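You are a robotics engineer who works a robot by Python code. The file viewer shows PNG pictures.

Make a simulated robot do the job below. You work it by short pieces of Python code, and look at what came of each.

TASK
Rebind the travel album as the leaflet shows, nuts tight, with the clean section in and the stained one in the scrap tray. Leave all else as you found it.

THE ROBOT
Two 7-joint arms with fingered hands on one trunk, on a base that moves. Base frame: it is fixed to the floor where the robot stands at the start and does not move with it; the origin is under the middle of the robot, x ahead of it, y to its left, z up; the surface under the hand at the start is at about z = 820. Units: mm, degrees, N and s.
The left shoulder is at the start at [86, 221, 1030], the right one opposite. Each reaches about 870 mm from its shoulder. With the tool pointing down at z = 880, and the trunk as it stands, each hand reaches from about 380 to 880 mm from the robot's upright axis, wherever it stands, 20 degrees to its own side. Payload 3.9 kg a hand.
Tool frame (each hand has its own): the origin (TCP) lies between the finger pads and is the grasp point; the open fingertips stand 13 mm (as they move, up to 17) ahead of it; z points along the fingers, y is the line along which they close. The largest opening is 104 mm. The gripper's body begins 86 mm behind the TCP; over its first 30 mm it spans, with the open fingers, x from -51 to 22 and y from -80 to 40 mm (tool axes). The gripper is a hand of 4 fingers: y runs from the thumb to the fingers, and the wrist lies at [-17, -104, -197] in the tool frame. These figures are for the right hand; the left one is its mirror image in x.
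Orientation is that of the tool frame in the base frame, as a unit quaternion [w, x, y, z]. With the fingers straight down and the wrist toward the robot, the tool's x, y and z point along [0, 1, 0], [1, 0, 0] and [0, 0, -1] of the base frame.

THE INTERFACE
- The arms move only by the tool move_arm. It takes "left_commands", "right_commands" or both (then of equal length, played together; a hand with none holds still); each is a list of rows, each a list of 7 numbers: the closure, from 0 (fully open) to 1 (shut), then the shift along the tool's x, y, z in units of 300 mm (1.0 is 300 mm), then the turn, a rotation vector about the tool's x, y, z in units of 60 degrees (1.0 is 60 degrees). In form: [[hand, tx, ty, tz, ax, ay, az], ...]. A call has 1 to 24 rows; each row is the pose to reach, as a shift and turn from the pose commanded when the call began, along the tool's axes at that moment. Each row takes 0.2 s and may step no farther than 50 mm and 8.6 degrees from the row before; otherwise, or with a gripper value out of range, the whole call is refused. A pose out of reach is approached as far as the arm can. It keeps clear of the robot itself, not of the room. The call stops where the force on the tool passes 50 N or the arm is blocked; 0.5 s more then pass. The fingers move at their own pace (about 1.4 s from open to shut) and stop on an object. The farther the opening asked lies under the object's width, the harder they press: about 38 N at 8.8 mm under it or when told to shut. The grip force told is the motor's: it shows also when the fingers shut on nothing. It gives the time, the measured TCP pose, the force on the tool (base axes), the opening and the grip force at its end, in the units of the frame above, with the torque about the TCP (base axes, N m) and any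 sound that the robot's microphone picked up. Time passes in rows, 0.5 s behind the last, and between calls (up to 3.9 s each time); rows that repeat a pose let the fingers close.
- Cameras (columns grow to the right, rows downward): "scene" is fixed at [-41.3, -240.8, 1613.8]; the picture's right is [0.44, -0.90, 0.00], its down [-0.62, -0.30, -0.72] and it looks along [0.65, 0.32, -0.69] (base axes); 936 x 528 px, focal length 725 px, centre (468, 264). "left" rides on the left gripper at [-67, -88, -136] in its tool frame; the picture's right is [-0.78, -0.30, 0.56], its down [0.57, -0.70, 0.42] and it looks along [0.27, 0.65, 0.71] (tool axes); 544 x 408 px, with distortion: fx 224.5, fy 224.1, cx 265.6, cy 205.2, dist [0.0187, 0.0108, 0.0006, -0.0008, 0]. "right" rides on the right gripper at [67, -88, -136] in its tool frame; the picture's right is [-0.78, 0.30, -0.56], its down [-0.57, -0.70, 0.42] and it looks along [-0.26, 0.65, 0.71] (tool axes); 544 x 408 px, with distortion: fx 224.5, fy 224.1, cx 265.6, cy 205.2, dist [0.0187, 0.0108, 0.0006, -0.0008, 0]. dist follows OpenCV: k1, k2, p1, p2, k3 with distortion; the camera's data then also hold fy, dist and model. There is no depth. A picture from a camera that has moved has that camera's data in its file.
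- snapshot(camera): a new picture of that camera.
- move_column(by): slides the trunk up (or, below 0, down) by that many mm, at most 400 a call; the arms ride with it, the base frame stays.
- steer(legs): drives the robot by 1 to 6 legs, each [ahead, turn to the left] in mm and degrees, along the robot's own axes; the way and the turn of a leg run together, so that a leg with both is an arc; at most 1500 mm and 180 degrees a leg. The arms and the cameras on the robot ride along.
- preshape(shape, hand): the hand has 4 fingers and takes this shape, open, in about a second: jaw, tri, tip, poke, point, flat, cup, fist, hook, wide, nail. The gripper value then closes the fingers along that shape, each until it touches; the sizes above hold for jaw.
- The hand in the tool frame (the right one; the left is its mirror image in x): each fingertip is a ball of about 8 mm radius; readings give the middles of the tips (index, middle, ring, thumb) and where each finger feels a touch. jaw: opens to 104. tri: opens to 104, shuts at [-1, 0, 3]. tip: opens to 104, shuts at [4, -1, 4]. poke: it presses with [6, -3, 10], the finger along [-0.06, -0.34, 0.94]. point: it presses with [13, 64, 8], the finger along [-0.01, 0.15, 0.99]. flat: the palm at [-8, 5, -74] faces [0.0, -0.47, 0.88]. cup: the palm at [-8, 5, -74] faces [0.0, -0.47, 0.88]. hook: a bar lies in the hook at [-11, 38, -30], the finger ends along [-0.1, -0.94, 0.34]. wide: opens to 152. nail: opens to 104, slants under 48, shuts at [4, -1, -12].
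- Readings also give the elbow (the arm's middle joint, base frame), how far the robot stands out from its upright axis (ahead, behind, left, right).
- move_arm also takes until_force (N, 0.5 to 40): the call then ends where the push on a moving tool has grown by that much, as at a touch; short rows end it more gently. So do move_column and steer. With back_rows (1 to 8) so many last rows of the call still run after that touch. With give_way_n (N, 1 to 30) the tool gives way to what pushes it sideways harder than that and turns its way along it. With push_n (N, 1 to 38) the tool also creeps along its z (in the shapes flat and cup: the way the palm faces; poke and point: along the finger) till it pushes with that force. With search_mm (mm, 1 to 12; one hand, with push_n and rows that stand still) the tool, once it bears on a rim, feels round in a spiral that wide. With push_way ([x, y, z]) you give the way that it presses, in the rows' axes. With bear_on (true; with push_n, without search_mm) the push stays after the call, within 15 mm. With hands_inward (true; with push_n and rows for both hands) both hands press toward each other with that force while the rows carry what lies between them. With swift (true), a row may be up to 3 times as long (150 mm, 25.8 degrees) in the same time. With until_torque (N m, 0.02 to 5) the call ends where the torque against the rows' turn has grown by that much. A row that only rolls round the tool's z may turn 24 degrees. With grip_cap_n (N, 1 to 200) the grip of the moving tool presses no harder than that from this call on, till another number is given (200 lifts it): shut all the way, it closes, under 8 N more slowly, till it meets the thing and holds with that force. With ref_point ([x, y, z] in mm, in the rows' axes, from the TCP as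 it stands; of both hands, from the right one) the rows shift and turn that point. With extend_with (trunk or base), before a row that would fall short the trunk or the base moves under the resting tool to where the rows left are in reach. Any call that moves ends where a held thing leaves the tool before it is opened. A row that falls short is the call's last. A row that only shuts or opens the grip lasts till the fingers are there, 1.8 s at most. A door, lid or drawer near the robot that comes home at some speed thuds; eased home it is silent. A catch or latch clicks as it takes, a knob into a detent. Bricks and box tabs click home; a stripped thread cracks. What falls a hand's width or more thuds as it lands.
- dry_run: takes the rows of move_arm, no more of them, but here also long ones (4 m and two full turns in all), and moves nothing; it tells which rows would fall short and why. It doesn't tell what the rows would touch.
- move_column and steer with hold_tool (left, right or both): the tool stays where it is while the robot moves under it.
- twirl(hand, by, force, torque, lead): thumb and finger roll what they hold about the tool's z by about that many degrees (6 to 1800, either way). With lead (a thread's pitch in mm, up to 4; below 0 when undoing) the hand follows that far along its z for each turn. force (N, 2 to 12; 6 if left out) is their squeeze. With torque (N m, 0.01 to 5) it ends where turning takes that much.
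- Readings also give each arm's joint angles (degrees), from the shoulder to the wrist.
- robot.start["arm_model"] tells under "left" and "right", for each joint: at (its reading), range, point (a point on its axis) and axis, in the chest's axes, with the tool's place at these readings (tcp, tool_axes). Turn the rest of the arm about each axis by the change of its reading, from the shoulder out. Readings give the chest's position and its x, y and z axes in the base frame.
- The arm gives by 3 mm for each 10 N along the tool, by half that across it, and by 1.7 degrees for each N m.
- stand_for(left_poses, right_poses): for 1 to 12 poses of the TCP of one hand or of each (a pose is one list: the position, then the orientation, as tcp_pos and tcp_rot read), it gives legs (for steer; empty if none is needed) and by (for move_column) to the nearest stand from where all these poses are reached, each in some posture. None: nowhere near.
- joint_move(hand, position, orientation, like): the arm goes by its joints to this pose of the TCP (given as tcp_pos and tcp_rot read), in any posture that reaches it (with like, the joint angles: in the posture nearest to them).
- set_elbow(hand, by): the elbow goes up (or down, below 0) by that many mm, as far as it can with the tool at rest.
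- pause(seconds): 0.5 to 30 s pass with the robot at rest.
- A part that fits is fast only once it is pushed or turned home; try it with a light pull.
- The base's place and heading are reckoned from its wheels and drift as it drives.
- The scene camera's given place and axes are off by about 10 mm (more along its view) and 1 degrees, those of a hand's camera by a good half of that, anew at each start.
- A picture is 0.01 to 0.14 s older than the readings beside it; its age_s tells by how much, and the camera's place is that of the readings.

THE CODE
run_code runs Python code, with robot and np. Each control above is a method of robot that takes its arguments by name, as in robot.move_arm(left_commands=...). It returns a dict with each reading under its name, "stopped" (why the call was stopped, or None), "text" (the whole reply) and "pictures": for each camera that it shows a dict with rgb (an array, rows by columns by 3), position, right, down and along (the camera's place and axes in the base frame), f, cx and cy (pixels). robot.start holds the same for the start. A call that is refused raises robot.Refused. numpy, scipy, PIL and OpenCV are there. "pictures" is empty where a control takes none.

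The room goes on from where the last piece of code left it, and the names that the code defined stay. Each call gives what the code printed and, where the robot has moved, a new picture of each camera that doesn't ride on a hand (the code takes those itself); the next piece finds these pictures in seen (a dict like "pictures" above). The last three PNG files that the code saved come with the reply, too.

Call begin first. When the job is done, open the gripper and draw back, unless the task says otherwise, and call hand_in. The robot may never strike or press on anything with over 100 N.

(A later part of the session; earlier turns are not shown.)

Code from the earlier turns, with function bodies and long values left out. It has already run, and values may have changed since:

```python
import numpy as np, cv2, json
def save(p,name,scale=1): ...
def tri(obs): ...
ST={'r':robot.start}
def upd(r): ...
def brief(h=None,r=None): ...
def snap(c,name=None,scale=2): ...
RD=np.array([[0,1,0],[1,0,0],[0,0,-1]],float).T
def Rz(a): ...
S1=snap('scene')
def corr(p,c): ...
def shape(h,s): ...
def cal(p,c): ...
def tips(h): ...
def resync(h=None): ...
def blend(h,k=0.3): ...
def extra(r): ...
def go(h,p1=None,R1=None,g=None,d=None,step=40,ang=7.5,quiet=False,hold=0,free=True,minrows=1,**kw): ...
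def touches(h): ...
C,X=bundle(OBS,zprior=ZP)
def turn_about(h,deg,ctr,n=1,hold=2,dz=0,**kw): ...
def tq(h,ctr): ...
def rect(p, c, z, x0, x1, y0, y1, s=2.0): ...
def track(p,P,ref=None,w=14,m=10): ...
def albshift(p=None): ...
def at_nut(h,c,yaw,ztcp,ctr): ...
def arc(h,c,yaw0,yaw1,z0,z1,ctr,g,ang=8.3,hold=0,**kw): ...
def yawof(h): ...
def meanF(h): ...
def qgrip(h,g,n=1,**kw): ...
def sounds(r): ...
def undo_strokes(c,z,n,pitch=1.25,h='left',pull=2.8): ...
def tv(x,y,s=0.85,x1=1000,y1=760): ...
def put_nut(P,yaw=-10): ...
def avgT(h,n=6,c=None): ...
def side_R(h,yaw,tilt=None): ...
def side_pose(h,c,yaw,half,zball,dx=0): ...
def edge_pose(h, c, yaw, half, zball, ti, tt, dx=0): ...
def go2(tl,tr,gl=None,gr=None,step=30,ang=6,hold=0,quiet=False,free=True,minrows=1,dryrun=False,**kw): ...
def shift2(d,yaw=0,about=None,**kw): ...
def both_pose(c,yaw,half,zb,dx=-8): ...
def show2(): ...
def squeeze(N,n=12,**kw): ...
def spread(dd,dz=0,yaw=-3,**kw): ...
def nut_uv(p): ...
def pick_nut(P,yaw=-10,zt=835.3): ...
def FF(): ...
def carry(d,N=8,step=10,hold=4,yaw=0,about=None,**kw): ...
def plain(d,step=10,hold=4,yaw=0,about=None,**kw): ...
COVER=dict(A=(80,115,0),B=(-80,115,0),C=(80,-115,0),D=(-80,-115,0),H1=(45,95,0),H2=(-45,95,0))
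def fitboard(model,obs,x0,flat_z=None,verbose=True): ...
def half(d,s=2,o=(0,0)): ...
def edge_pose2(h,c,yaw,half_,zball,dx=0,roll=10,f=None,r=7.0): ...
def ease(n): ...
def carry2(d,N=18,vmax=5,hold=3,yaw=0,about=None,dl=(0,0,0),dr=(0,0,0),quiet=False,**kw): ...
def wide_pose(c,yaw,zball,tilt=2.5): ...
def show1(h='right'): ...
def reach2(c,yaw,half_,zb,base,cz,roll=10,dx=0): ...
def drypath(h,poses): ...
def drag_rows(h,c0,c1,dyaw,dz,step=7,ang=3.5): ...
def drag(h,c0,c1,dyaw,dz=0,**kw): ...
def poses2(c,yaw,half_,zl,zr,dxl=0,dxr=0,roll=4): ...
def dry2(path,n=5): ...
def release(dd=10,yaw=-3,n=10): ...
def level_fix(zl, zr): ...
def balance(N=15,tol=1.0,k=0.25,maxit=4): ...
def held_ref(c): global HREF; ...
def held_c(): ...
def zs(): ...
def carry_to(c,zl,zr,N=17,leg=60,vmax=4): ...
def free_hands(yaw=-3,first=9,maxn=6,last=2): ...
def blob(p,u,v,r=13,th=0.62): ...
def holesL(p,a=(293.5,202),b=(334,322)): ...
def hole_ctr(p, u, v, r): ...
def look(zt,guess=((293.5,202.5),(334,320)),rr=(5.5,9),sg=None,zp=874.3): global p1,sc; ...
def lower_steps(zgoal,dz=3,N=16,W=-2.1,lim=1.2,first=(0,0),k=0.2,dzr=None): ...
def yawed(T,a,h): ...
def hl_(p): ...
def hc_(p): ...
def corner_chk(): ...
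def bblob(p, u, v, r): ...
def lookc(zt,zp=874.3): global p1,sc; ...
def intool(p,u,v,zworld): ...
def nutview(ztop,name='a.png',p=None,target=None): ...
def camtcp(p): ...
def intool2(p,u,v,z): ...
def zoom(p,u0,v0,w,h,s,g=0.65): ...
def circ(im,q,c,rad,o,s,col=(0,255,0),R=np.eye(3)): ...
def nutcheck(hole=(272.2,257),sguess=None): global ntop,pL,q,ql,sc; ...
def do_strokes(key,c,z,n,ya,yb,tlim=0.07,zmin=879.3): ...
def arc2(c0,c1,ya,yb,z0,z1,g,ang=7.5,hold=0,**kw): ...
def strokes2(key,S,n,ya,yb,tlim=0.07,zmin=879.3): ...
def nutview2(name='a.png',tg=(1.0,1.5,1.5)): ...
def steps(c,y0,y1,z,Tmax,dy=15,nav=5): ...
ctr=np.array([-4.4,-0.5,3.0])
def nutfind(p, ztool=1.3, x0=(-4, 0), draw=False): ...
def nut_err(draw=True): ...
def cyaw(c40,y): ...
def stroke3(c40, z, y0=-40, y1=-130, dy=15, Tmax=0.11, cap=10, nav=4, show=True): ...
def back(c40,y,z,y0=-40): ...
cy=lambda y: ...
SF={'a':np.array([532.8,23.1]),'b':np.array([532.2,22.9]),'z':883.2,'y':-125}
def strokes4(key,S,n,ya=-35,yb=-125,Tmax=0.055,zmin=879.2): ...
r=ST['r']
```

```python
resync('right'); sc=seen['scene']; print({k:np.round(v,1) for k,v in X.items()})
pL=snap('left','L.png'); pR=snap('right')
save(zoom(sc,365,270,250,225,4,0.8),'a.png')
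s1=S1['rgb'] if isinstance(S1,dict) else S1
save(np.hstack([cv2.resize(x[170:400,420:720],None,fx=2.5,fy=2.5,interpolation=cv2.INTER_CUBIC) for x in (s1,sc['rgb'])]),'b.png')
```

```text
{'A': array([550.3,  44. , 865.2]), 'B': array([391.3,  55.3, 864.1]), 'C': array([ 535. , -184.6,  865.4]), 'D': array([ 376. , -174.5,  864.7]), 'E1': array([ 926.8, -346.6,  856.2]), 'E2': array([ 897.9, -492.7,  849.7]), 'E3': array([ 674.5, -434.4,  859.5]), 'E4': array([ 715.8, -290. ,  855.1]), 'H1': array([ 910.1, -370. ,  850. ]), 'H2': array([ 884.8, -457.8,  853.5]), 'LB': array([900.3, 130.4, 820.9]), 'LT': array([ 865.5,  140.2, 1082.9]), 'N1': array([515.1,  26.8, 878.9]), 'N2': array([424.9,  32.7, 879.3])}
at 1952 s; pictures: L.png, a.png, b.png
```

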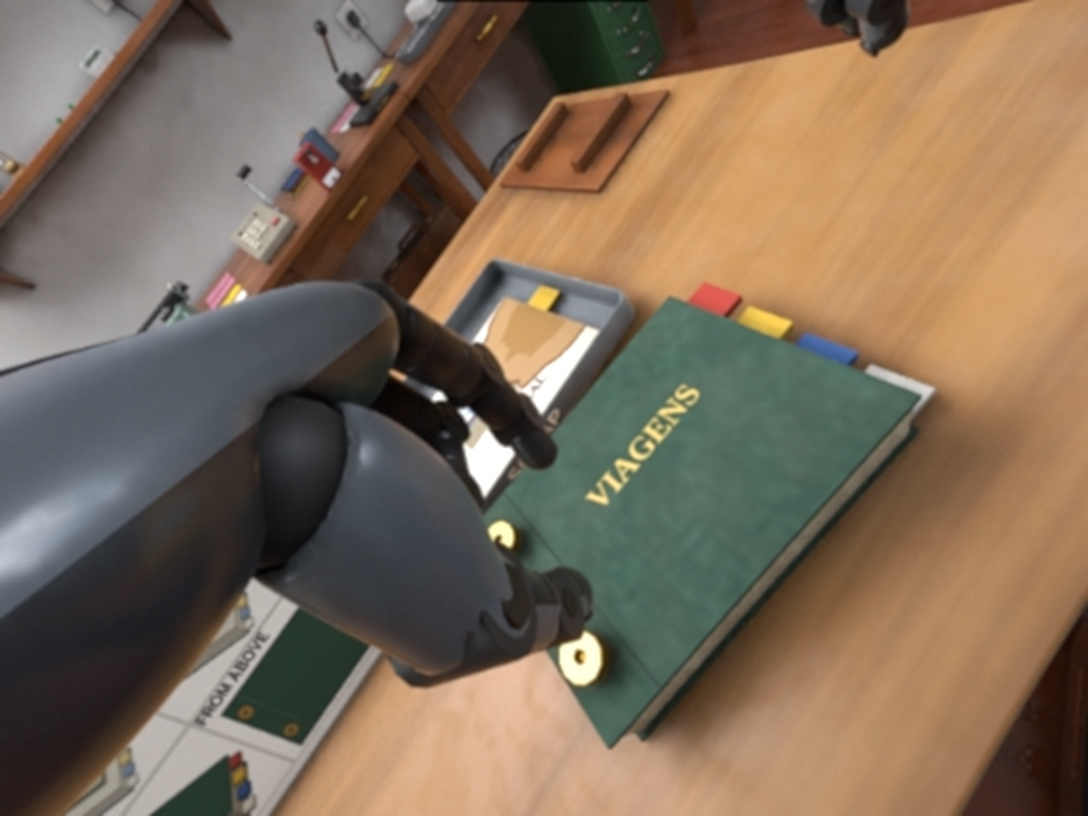

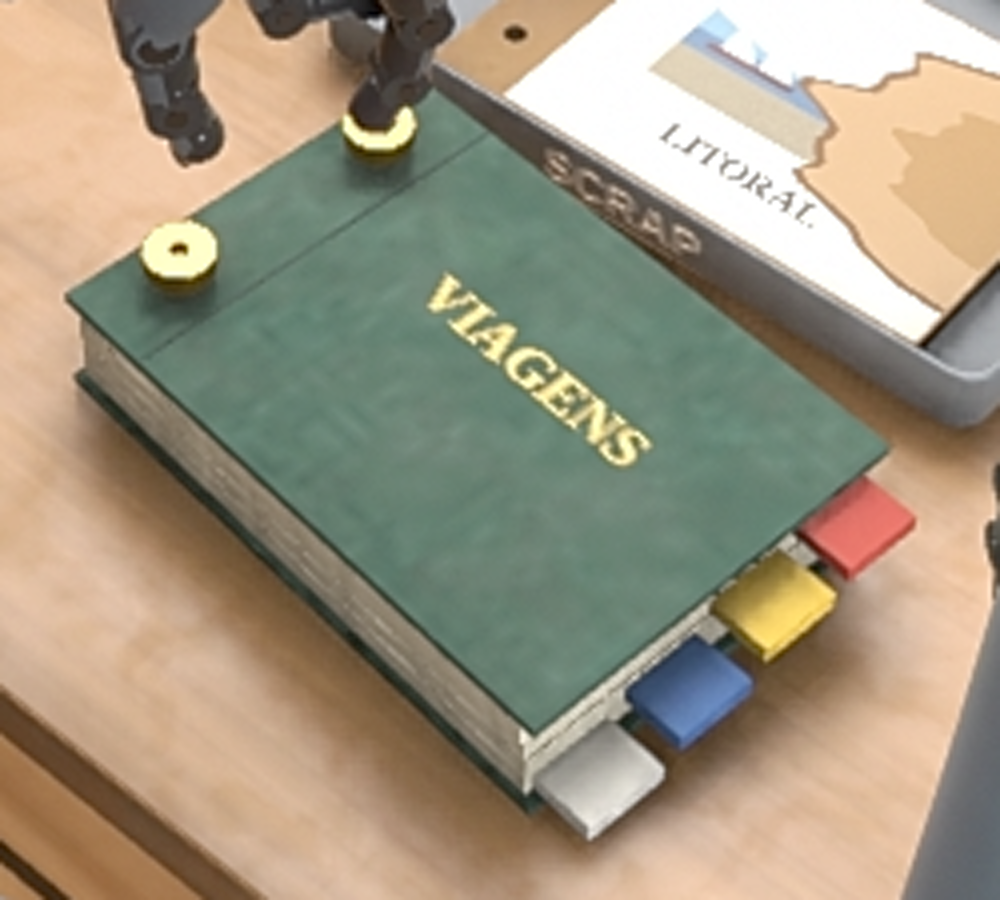

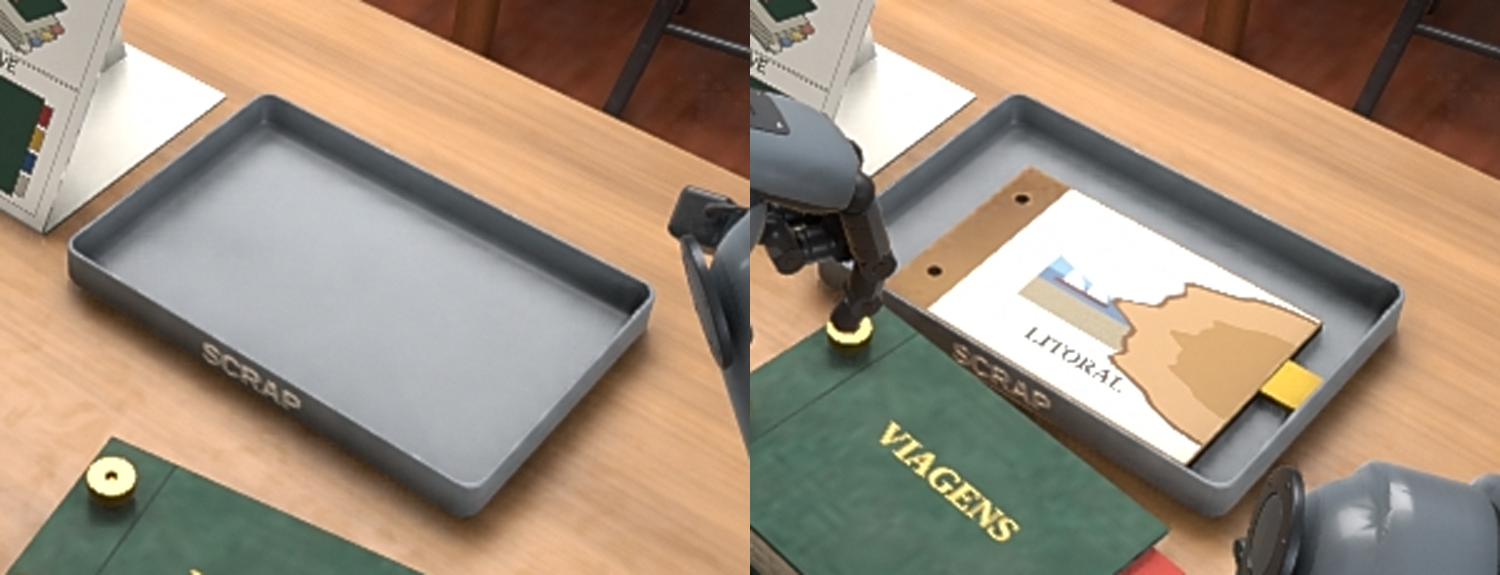

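```python
RA,tA=fitboard(COVER,[(sc,'scene',half({'A':(432,88),'B':(67,297),'C':(889,449),'D':(535,733)},4,(365,270))),(pL,'left',half({'B':(611,749),'C':(670,296),'D':(921,396)}))],[530,10,865.2,-20],flat_z=865.2)
cA=tA[:2]+[0,0.5]; yA=np.degrees(np.arctan2(RA[1,0],RA[0,0]))
c0=np.mean([X[k][:2] for k in 'ABCD'],0); print(c0)
go('right',[470,-200,960],Rz(0)@RD,quiet=True)
shape('right','tip'); qgrip('right',0.47,3,grip_cap_n=1); qgrip('left',0.47,3,grip_cap_n=1)
Pa=poses2(cA,yA,124,930,930,-6,-10,2); Pb=poses2(cA,yA,121,862.5,862.5,-6,-10,2); Pc=poses2(c0,-3.9,115,862.5,862.5,-6,-10,2)
dry2([Pa,Pb,Pc]); brief()
```

```text
pose [532.44   9.81 864.83 -21.85  -0.02   0.02] res [-3.7 -3.6 -0.1 -0.9  0.3 -0.1 -0.9  0.3 -0.6 -1.5  0.4 -1.3  1.3 -1.3
 -1.1 -0.2  0.2]
[463.17 -64.97]
right tip [[12.2, 57.2, 2.8], [-10.8, -3.5, -43.8], [-29.9, -7.8, -49.4], [0.5, -60.1, 1.7]] 89.4
every row is in reach
left pos [503.7, 60.7, 993.9] rot [-0.003, 0.908, 0.418, -0.001] F [0.3, -0.5, -0.3] T [0.02, -0.04, -0.01] w 54.2 gf 0.1 J [109.0, 73.9, -115.1, 133.6, 60.7, -32.9, 57.9]
right pos [468.3, -199.4, 959.6] rot [-0.003, 0.706, 0.708, -0.001] F [0.0, -0.8, 0.2] T [0.03, -0.02, -0.01] w 56.1 gf 0.0 J [5.6, 11.6, -14.2, 137.8, 1.6, -104.9, 19.8]
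at 1958 s; pictures: scene
```

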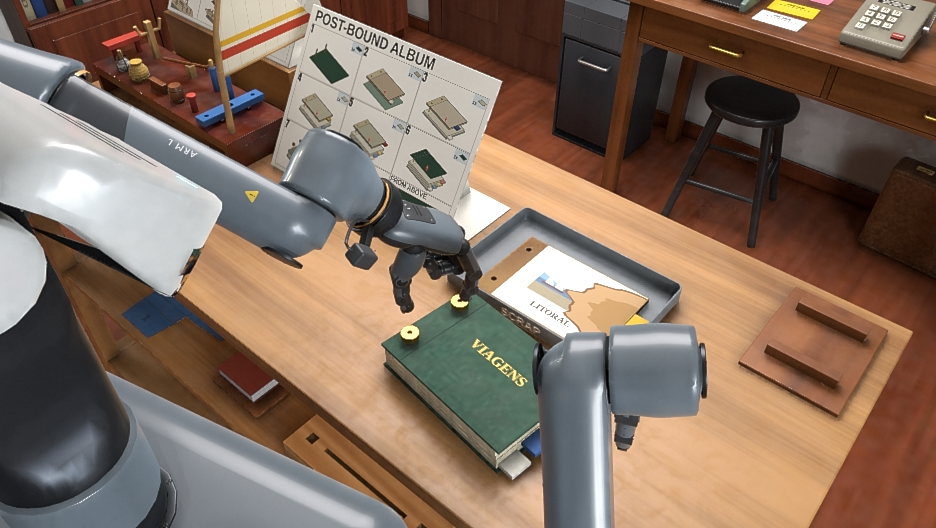

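```python
go2(*Pa,step=20,quiet=True,hold=2)
r=upd(robot.set_elbow(hand='left',by=-120)); blend('left',0.3); brief('left')
go2(*Pa,step=20,quiet=True,hold=2)
pL=snap('left','L.png'); pR=snap('right','R.png')
```

```text
left pos [578.0, 135.8, 937.5] rot [0.015, 0.795, 0.607, -0.007] F [0.9, 0.3, 0.9] T [0.04, 0.04, 0.0] w 54.2 gf 0.1 J [57.6, 70.8, -69.6, 121.9, 45.6, -55.2, 62.5]
at 1962 s; pictures: scene, L.png, R.png
```

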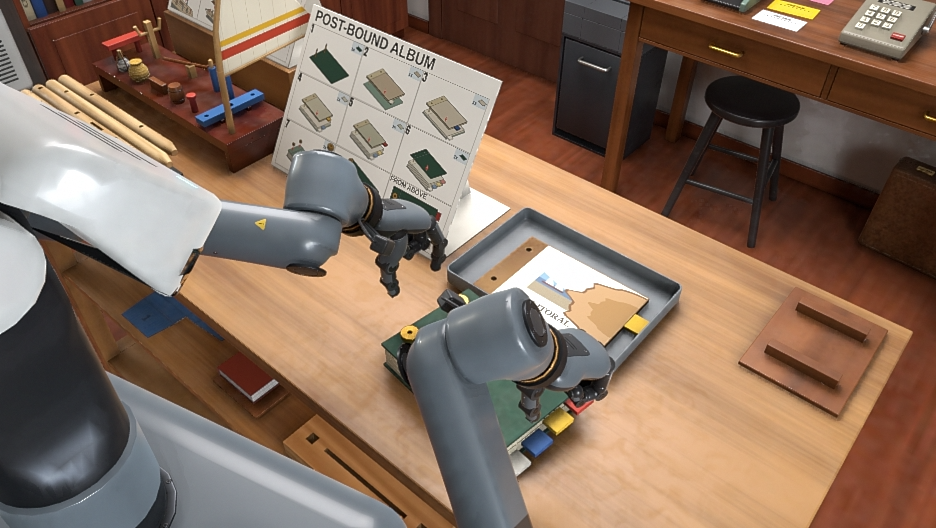

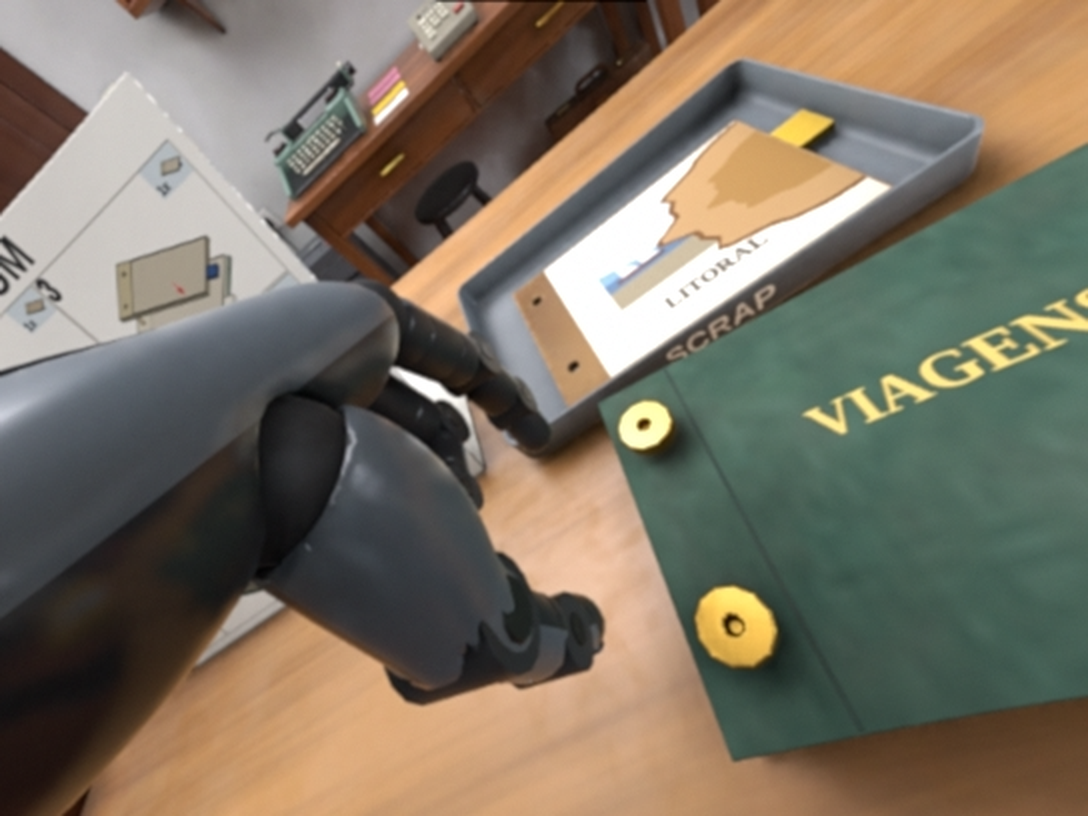

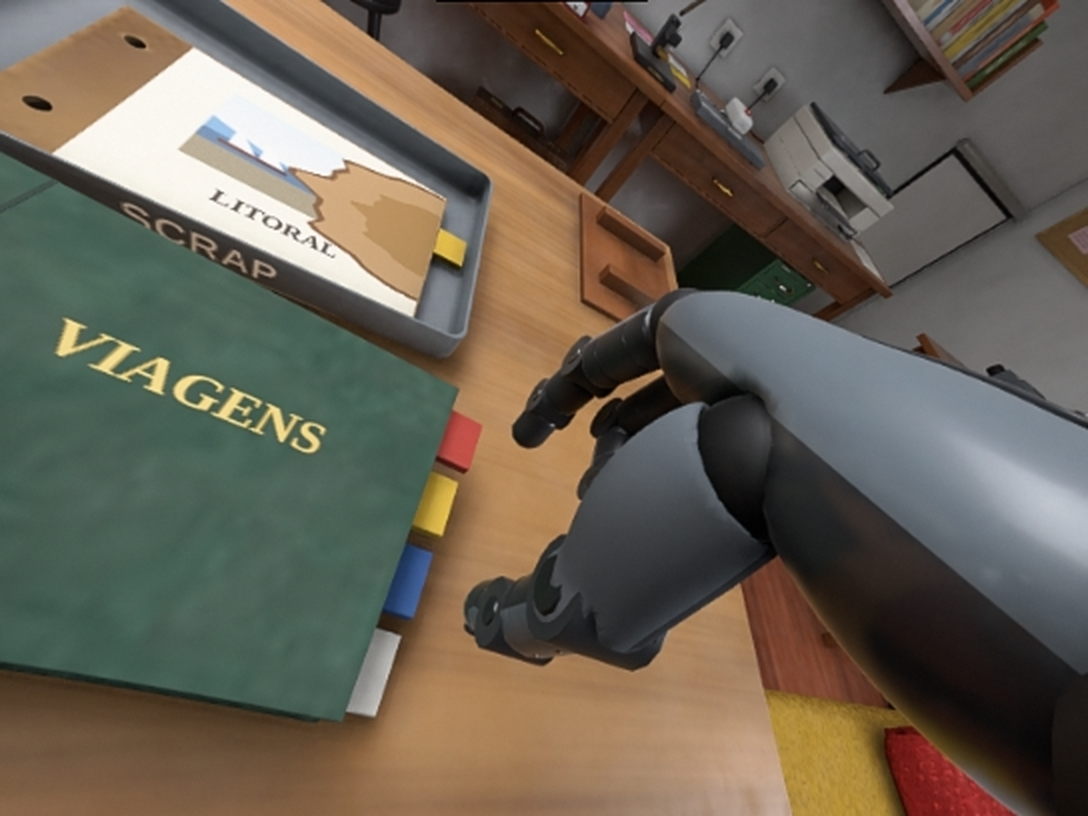

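```python
RA,tA=fitboard(COVER,[(pL,'left',half({'A':(598,404),'B':(732,759)})),(pR,'right',half({'C':(458,389),'D':(343,722)}))],[530,10,865.2,-20],flat_z=865.2)
cA=tA[:2]+[0,0.5]; yA=np.degrees(np.arctan2(RA[1,0],RA[0,0]))
go2(*poses2(cA,yA,121,885,885,-6,-10,2),step=12,quiet=True,hold=1,free=False)
go2(*poses2(cA,yA,120,860,862.5,-6,-10,2),step=3,quiet=True,hold=3,until_force=2,free=False); show2()
spread(-3,yaw=yA,step=1.5,quiet=True,free=False,grip_cap_n=1)
squeeze(7,10); squeeze(16,10); show2()
```

```text
pose [534.13  10.15 865.16 -22.11  -0.     0.02] res [ 0.5 -1.   0.4  0.7  1.3 -0.3 -1.2 -0.8 -0.1 -0.   0.2]
left idx [608.95 117.4  860.83] thumb [543.71 143.86 860.69] F [-0.07  0.17  0.07] touch []
right idx [ 509.81 -117.31  862.04] thumb [443.63 -90.56 862.17] F [ 0.05 -0.3   0.23] touch []
  > left_mean force: [2.51, 5.4, -0.35]
  > left_touch: [[-17.0, 34.2, 1.8], -, -, -]
  > right_mean force: [-2.65, -5.43, -0.3]
  > left_mean force: [5.32, 13.0, -0.99]
  > left_touch: [[-15.6, 34.4, 1.6], -, -, -]
  > right_mean force: [-6.1, -14.53, 0.82]
left idx [607.66 112.62 862.04] thumb [542.67 142.59 860.46] F [ 5.32 13.   -0.99] touch [array([606.56, 106.66, 864.1 ]), None, None, None]
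right idx [ 513.44 -112.63  860.71] thumb [446.92 -86.44 861.85] F [ -6.1  -14.53   0.82] touch []
at 1972 s; pictures: scene
```

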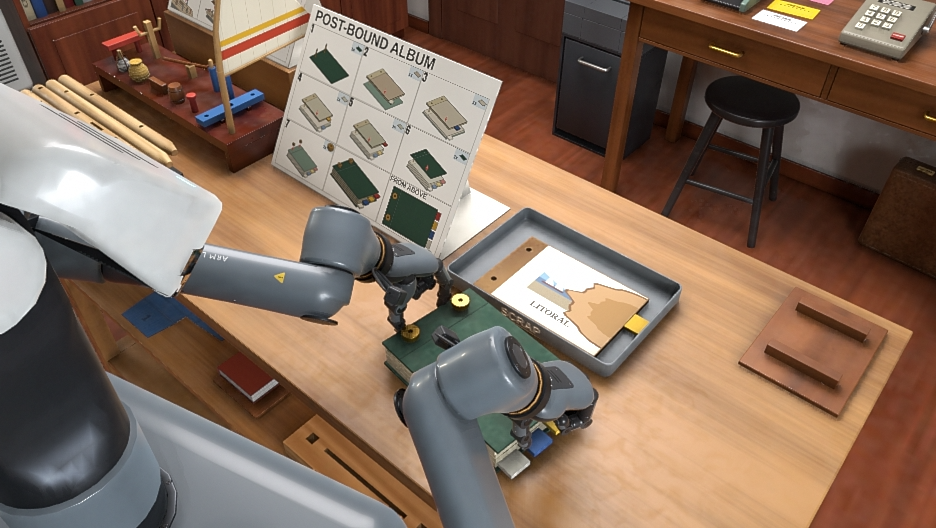

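```python
pL=snap('left','L.png'); pR=snap('right','R.png'); r=upd(robot.pause(seconds=0.6)); extra(r)
```

```text
> left_mean force: [5.62, 14.68, 0.15]
  > left_touch: [[-15.2, 34.3, 2.0], -, -, -]
  > right_mean force: [-6.76, -16.24, 0.89]
at 1972 s; pictures: scene, L.png, R.png
```

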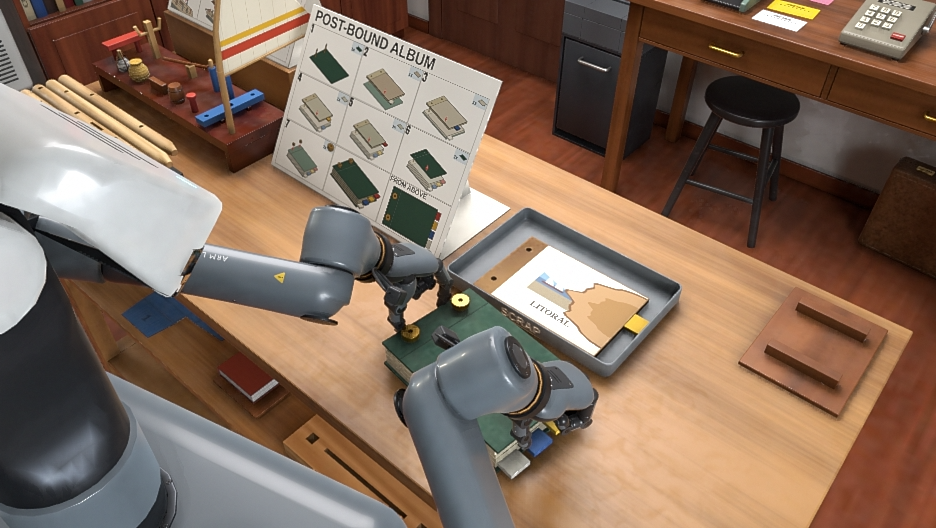

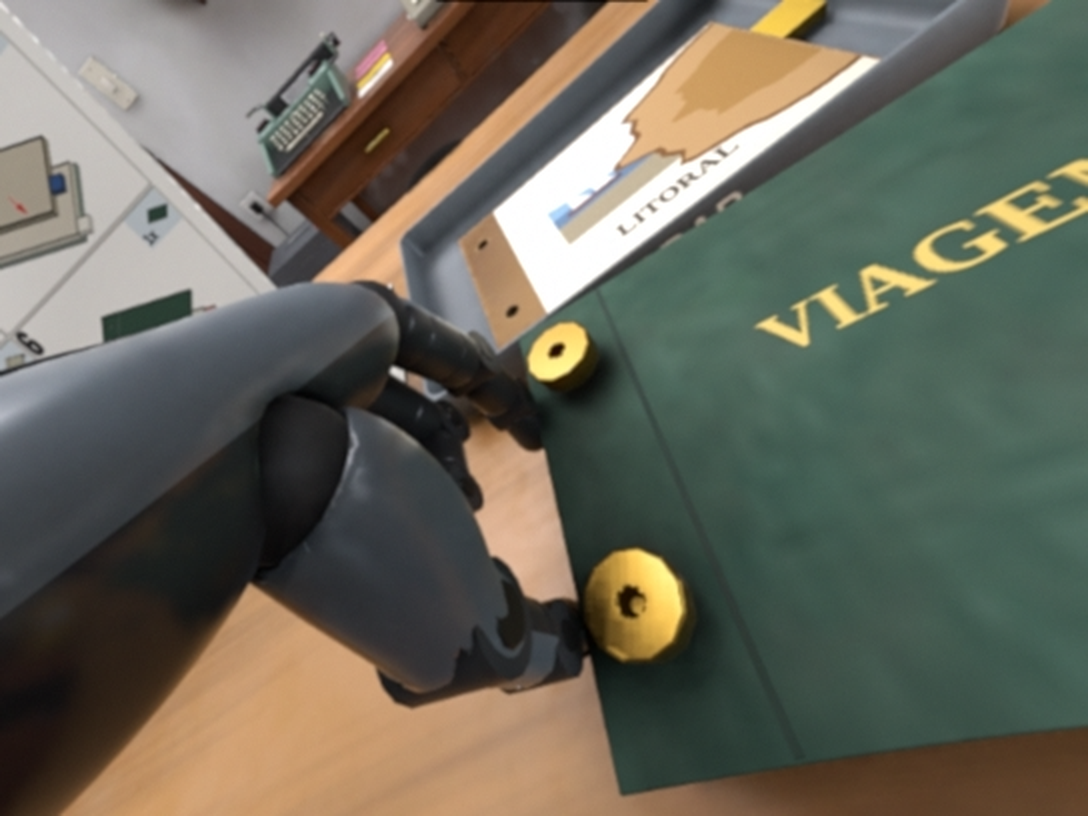

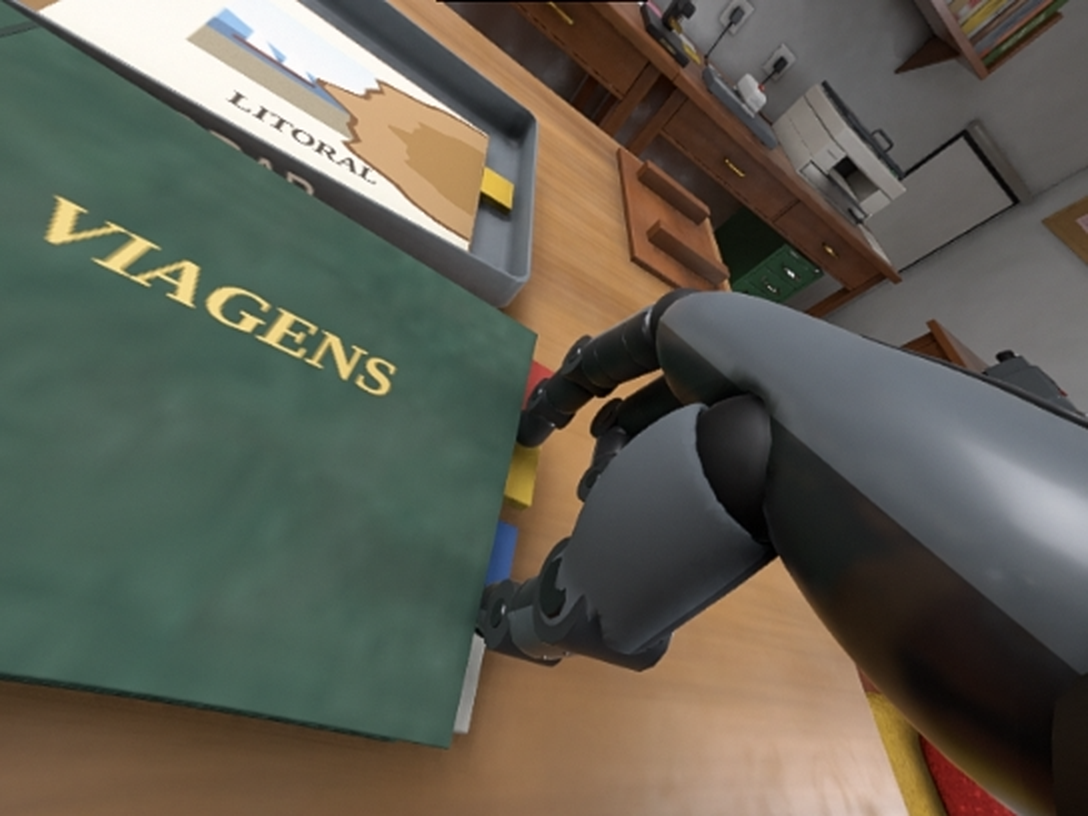

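```python
held_ref(cA); dy=(-3.9-yA)/4
for i in range(4):
    d=(c0-held_c())/(4-i); z=zs()
    carry2([d[0],d[1],0],yaw=dy,about=held_c(),dl=(0,0,float(np.clip(861-z[0],-1,1))),dr=(0,0,float(np.clip(862-z[1],-1,1))),N=16,vmax=2.5,hold=3)
    print(held_c(),zs(),[t is not None for h in('left','right') for t in touches(h)])
    a,b=FF()
    if np.linalg.norm(a+b)>13: print('high force'); break
    if i==1: pM=snap('left','a.png',1)
pL=snap('left','L.png'); pR=snap('right','R.png')
```

```text
L [549.1, 113.1, 863.8] R [470.7, -125.2, 867.2] FL [ 4.66 15.64  0.06] FR [ -4.76 -14.49   0.05] sum [-0.1   1.15  0.11] w 54.5 55.2 []
[516.28  -9.05] [860.4682450519001, 863.1874745699511] []
L [520.6, 97.1, 863.8] R [464.1, -146.2, 866.7] FL [ 3.14 16.21  0.46] FR [ -3.47 -14.86  -0.37] sum [-0.33  1.35  0.09] w 54.2 55.2 []
[498.73 -27.55] [860.4715558379414, 862.5758599923035] []
L [494.5, 83.6, 863.9] R [456.6, -166.5, 864.8] FL [ 0.5  4.  -1.6] FR [-0.7 -3.5 -0.3] sum [-0.2  0.5 -1.9] w 56.2 55.7 []
  > stopped in row 14 (left hand): the held thing left the tool; the commanded pose is now the measured one
Traceback (most recent call last):
  File "code196", line 4, in <module>
    carry2([d[0],d[1],0],yaw=dy,about=held_c(),dl=(0,0,float(np.clip(861-z[0],-1,1))),dr=(0,0,float(np.clip(862-z[1],-1,1))),N=16,vmax=2.5,hold=3)
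    ~~~~~~^^^^^^^^^^^^^^^^^^^^^^^^^^^^^^^^^^^^^^^^^^^^^^^^^^^^^^^^^^^^^^^^^^^^^^^^^^^^^^^^^^^^^^^^^^^^^^^^^^^^^^^^^^^^^^^^^^^^^^^^^^^^^^^^^^^^^^^^
  File "code51", line 23, in carry2
    if 'until_force' not in kw or 'left the tool' in r['text'] or 'out of reach' in r['text']: raise RuntimeError('carry stopped')
                                                                                               ^^^^^^^^^^^^^^^^^^^^^^^^^^^^^^^^^^^
RuntimeError: carry stopped
at 1983 s; pictures: scene, a.png
```

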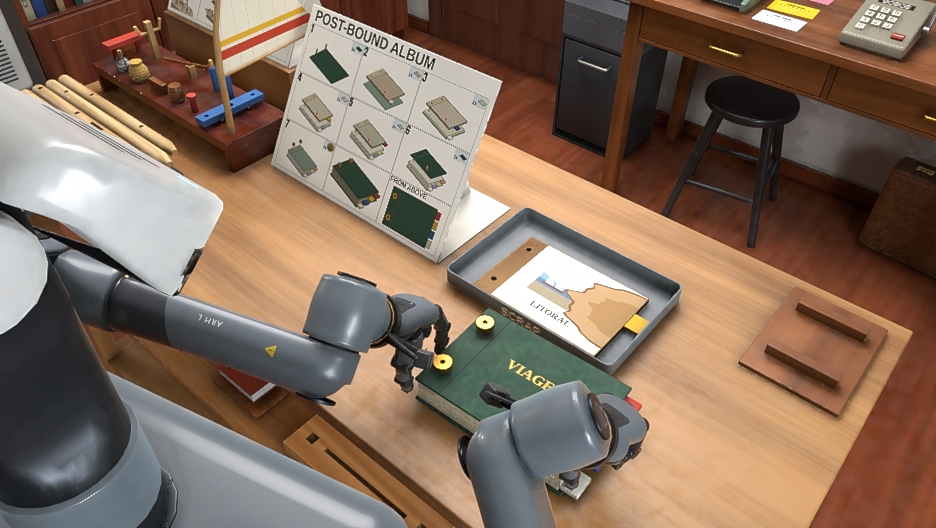

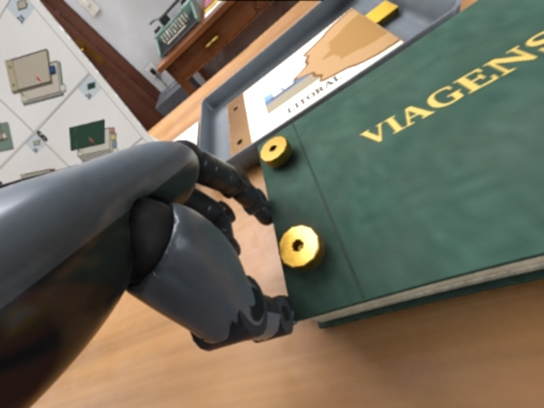

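```python
resync(); free_hands(-8,first=6)
spread(3,dz=25,yaw=-8,step=5,quiet=True); print(FF())
spread(10,dz=45,yaw=-8,step=15,quiet=True,hold=1)
pL=snap('left','L.png'); pR=snap('right','R.png')
```

```text
rel (array([-0.2 ,  0.56,  0.  ]), array([-0.2 ,  0.18, -0.04])) [] None
rel (array([ 0.  , -0.09, -0.47]), array([ 0.05, -0.46, -0.09])) [] None
left idx [530.    81.31 860.3 ] thumb [458.99  90.62 859.58] F [ 0.   -0.09 -0.47] touch []
right idx [ 491.26 -175.2   860.63] thumb [ 421.99 -162.21  861.48] F [ 0.05 -0.46 -0.09] touch []
(array([-0.4,  0.1,  0.8]), array([ 0.1,  0.5, -0.3]))
at 1989 s; pictures: scene, L.png, R.png
```

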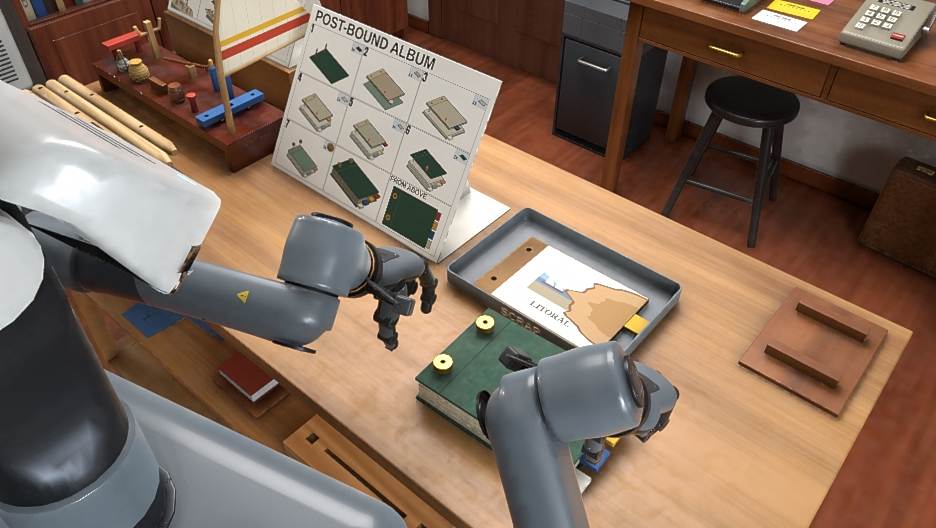

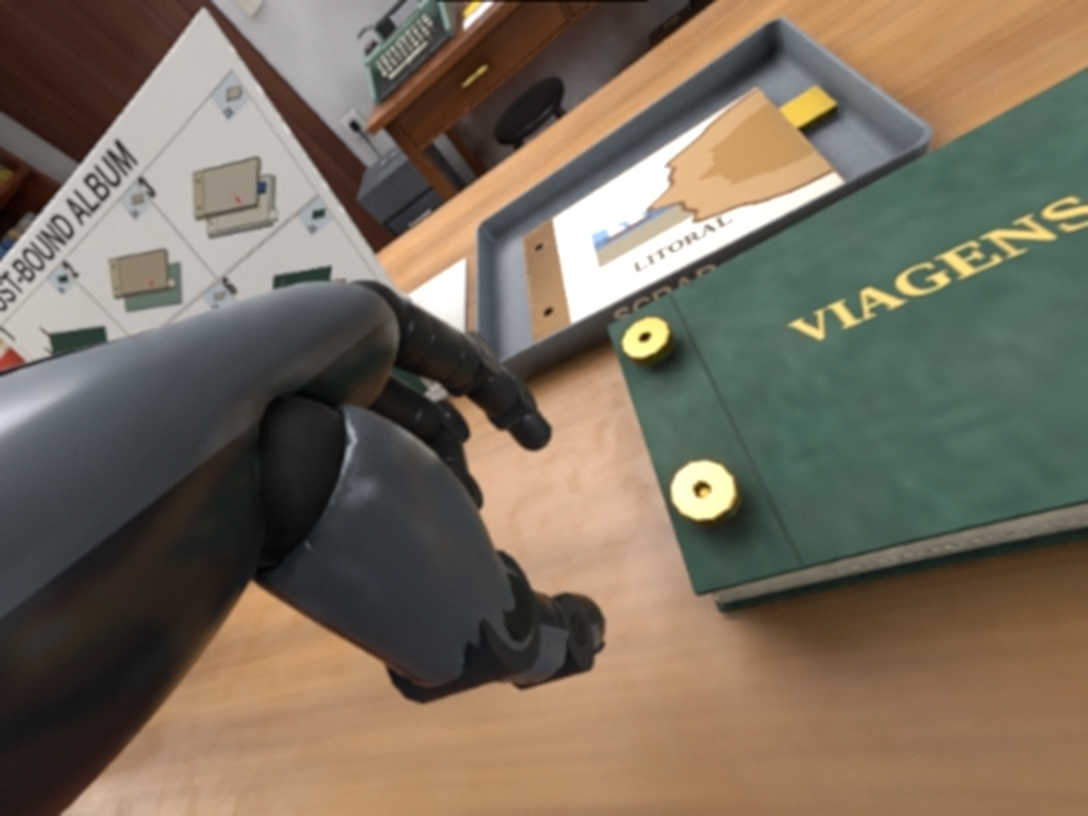

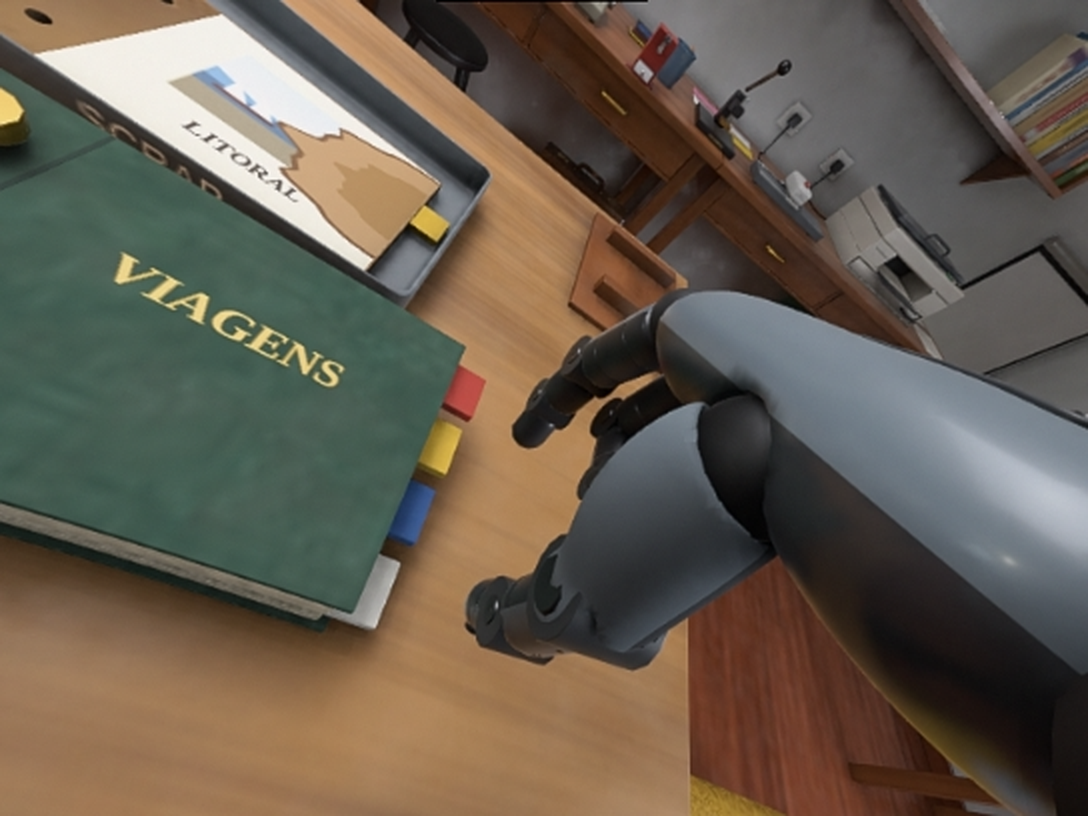

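```python
RA,tA=fitboard(COVER,[(pL,'left',half({'A':(607,326),'B':(695,595)})),(pR,'right',half({'C':(464,347),'D':(353,614)}))],[520,-50,865.2,-8],flat_z=865.2)
cA=tA[:2]+[0,0.5]; yA=np.degrees(np.arctan2(RA[1,0],RA[0,0]))
s0=snap('scene'); h0=[blob(s0,485,322,4,0.7),blob(s0,443,362,4,0.7)]
r=upd(robot.pause(seconds=10)); print(sounds(r)); s1_=snap('scene'); h1=[blob(s1_,485,322,4,0.7),blob(s1_,443,362,4,0.7)]; print(h0,h1)
save(np.hstack([zoom(x,405,295,120,125,6,0.8) for x in (s0,s1_)]),'a.png')
ql=cal(pL,'left'); print(tri([(ql,645/2,338/2),(cal(s0,'scene'),*h0[0])]),tri([(ql,703/2,489/2),(cal(s0,'scene'),*h0[1])]))
```

```text
pose [527.   -52.26 865.24 -12.09   0.01   0.  ] res [ 1.   0.   0.3  0.5  1.   0.1 -1.  -1.1  0.1  0.1  0. ]
[]
[array([485.44, 322.01]), array([442.85, 361.77])] [array([485.43, 322.01]), array([442.85, 361.78])]
(array([589.14,  31.84, 879.39]), array([1.2, 1.2])) (array([503.26,  51.61, 876.09]), array([1.5, 1.5]))
at 1999 s; pictures: scene, a.png
```

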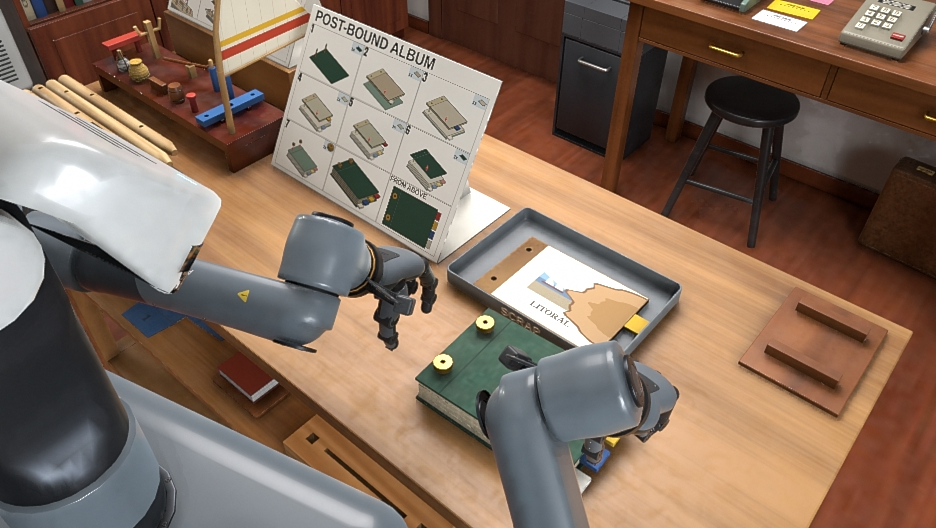

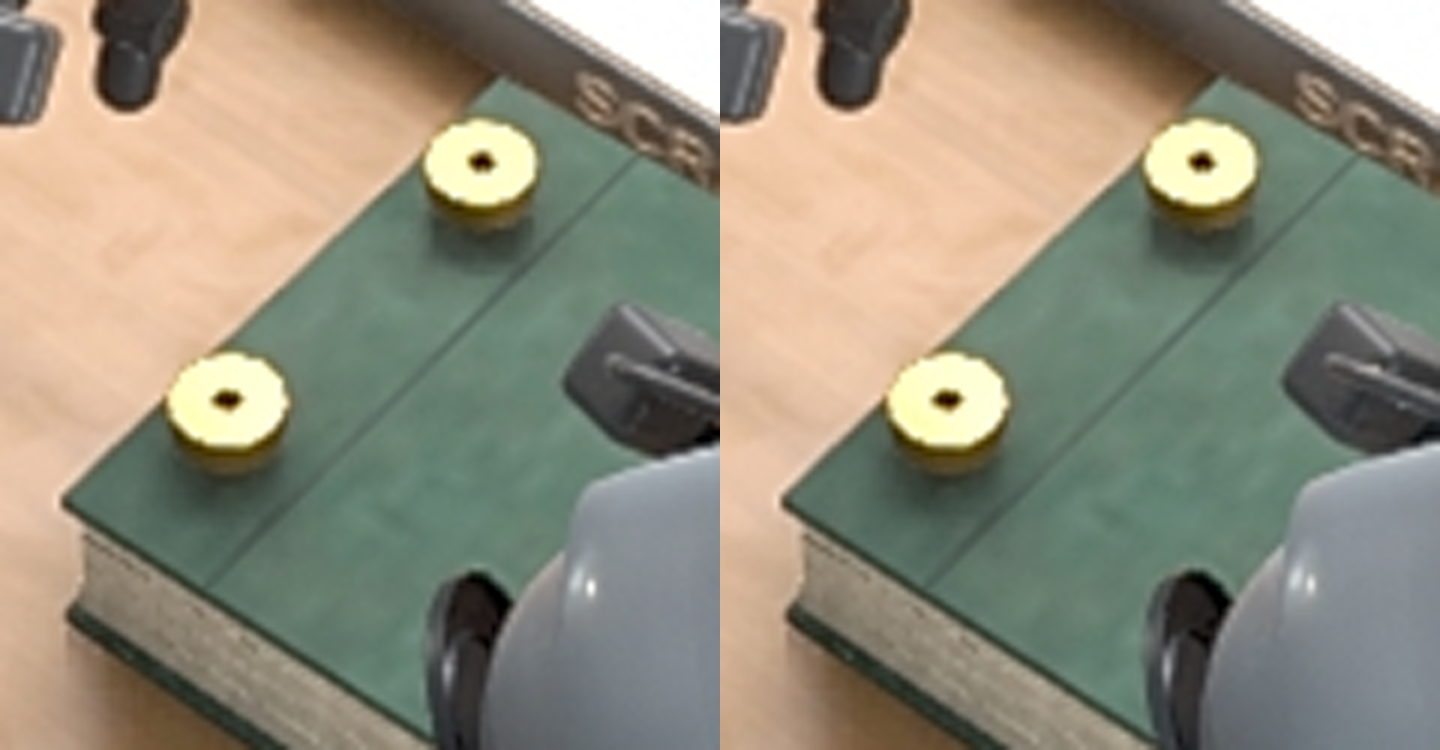

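```python
go('right',[470,-290,960],Rz(20)@RD,quiet=True)
go('left',d=[0,0,20],quiet=True); qgrip('left',0.25,3,grip_cap_n=5)
E=lambda c,yw,hf,z: edge_pose2('left',c,yw-90,hf,z,0,2)
drypath('left',[E(cA,yA,86,945),E(cA,yA,86,862),E([464,-43],-3.9,80,862)])
go('left',*E(cA,yA,86,945),quiet=True,free=False,step=20)
go('left',*E(cA,yA,86,880),quiet=True,free=False,step=15,hold=2)
pL=snap('left','L.png'); show1('left')
```

```text
every row is in reach
left 
[[ 607.84 -117.57  878.2 ]
 [ 636.23  -70.46  926.23]
 [ 654.57  -69.82  934.04]
 [ 627.15  -26.5   878.31]] F [ 0.22 -0.15  0.03] T [-0.01, 0.03, 0.03] w 78.4 0.0
touch []
at 2008 s; pictures: scene, L.png
```

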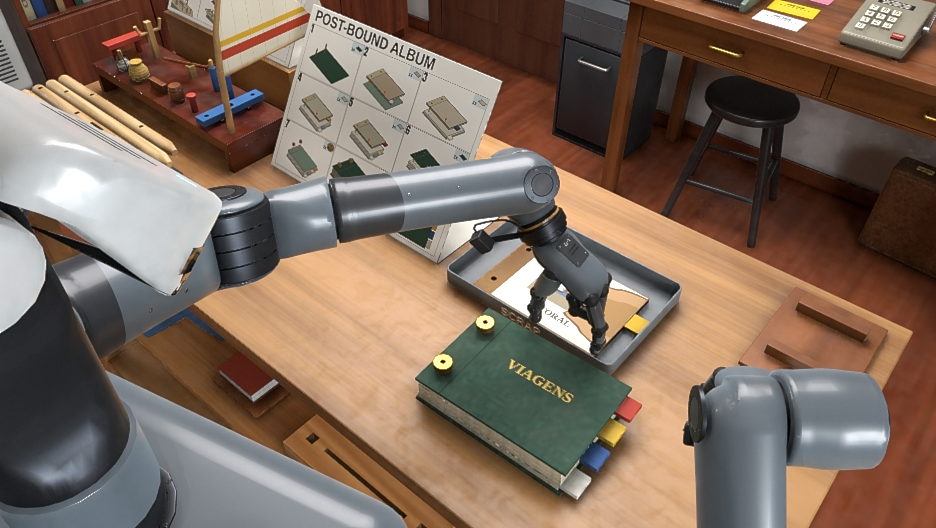

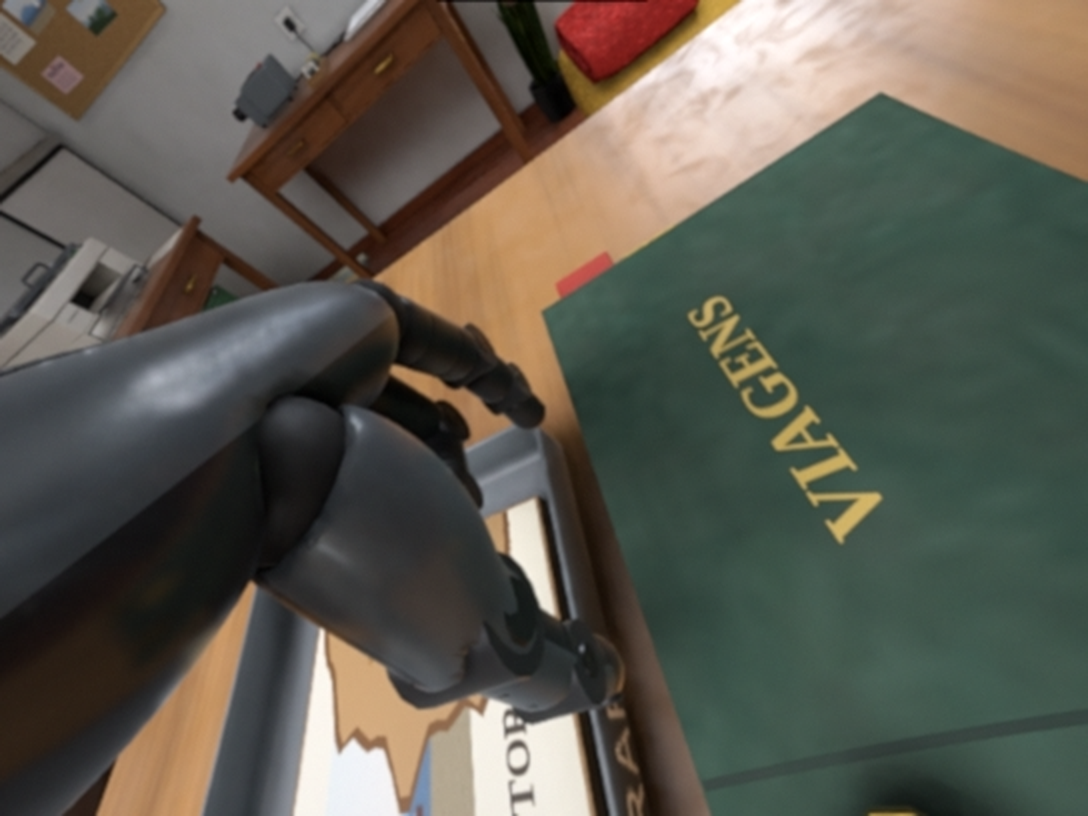

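```python
r=go('left',*E(cA,yA,84,862.5),quiet=True,free=False,step=3,until_force=2.5,hold=2); show1('left')
tgt=np.array([463.5,-50.0])
for k in (1,2,3):
    c=cA+(tgt-cA)*k/3; yw=yA+(-3.9-yA)*k/3
    r=go('left',*E(c,yw,80-1.0,862.5),quiet=True,free=False,step=2,hold=2,until_force=14)
    print(k,meanF('left'),touches('left'),r['stopped'])
    if r['stopped']: break
pL=snap('left','L.png')
```

```text
[[ 606.24 -116.57  861.2 ]
 [ 634.63  -69.46  909.23]
 [ 652.97  -68.82  917.04]
 [ 625.55  -25.5   861.31]] F [ 0.12  0.09 -0.13] T [-0.01, 0.01, 0.0] w 78.4 0.1
touch []
1 [ 4.39 -0.07 -0.12] [array([ 579.58, -111.04,  863.38]), None, None, None] None
2 [ 5.3  -0.07  1.37] [None, None, None, array([570.78, -11.7 , 863.63])] None
3 [ 4.81 -0.36 -0.25] [array([ 540.18, -102.99,  863.31]), None, None, None] None
at 2019 s; pictures: scene, L.png
```

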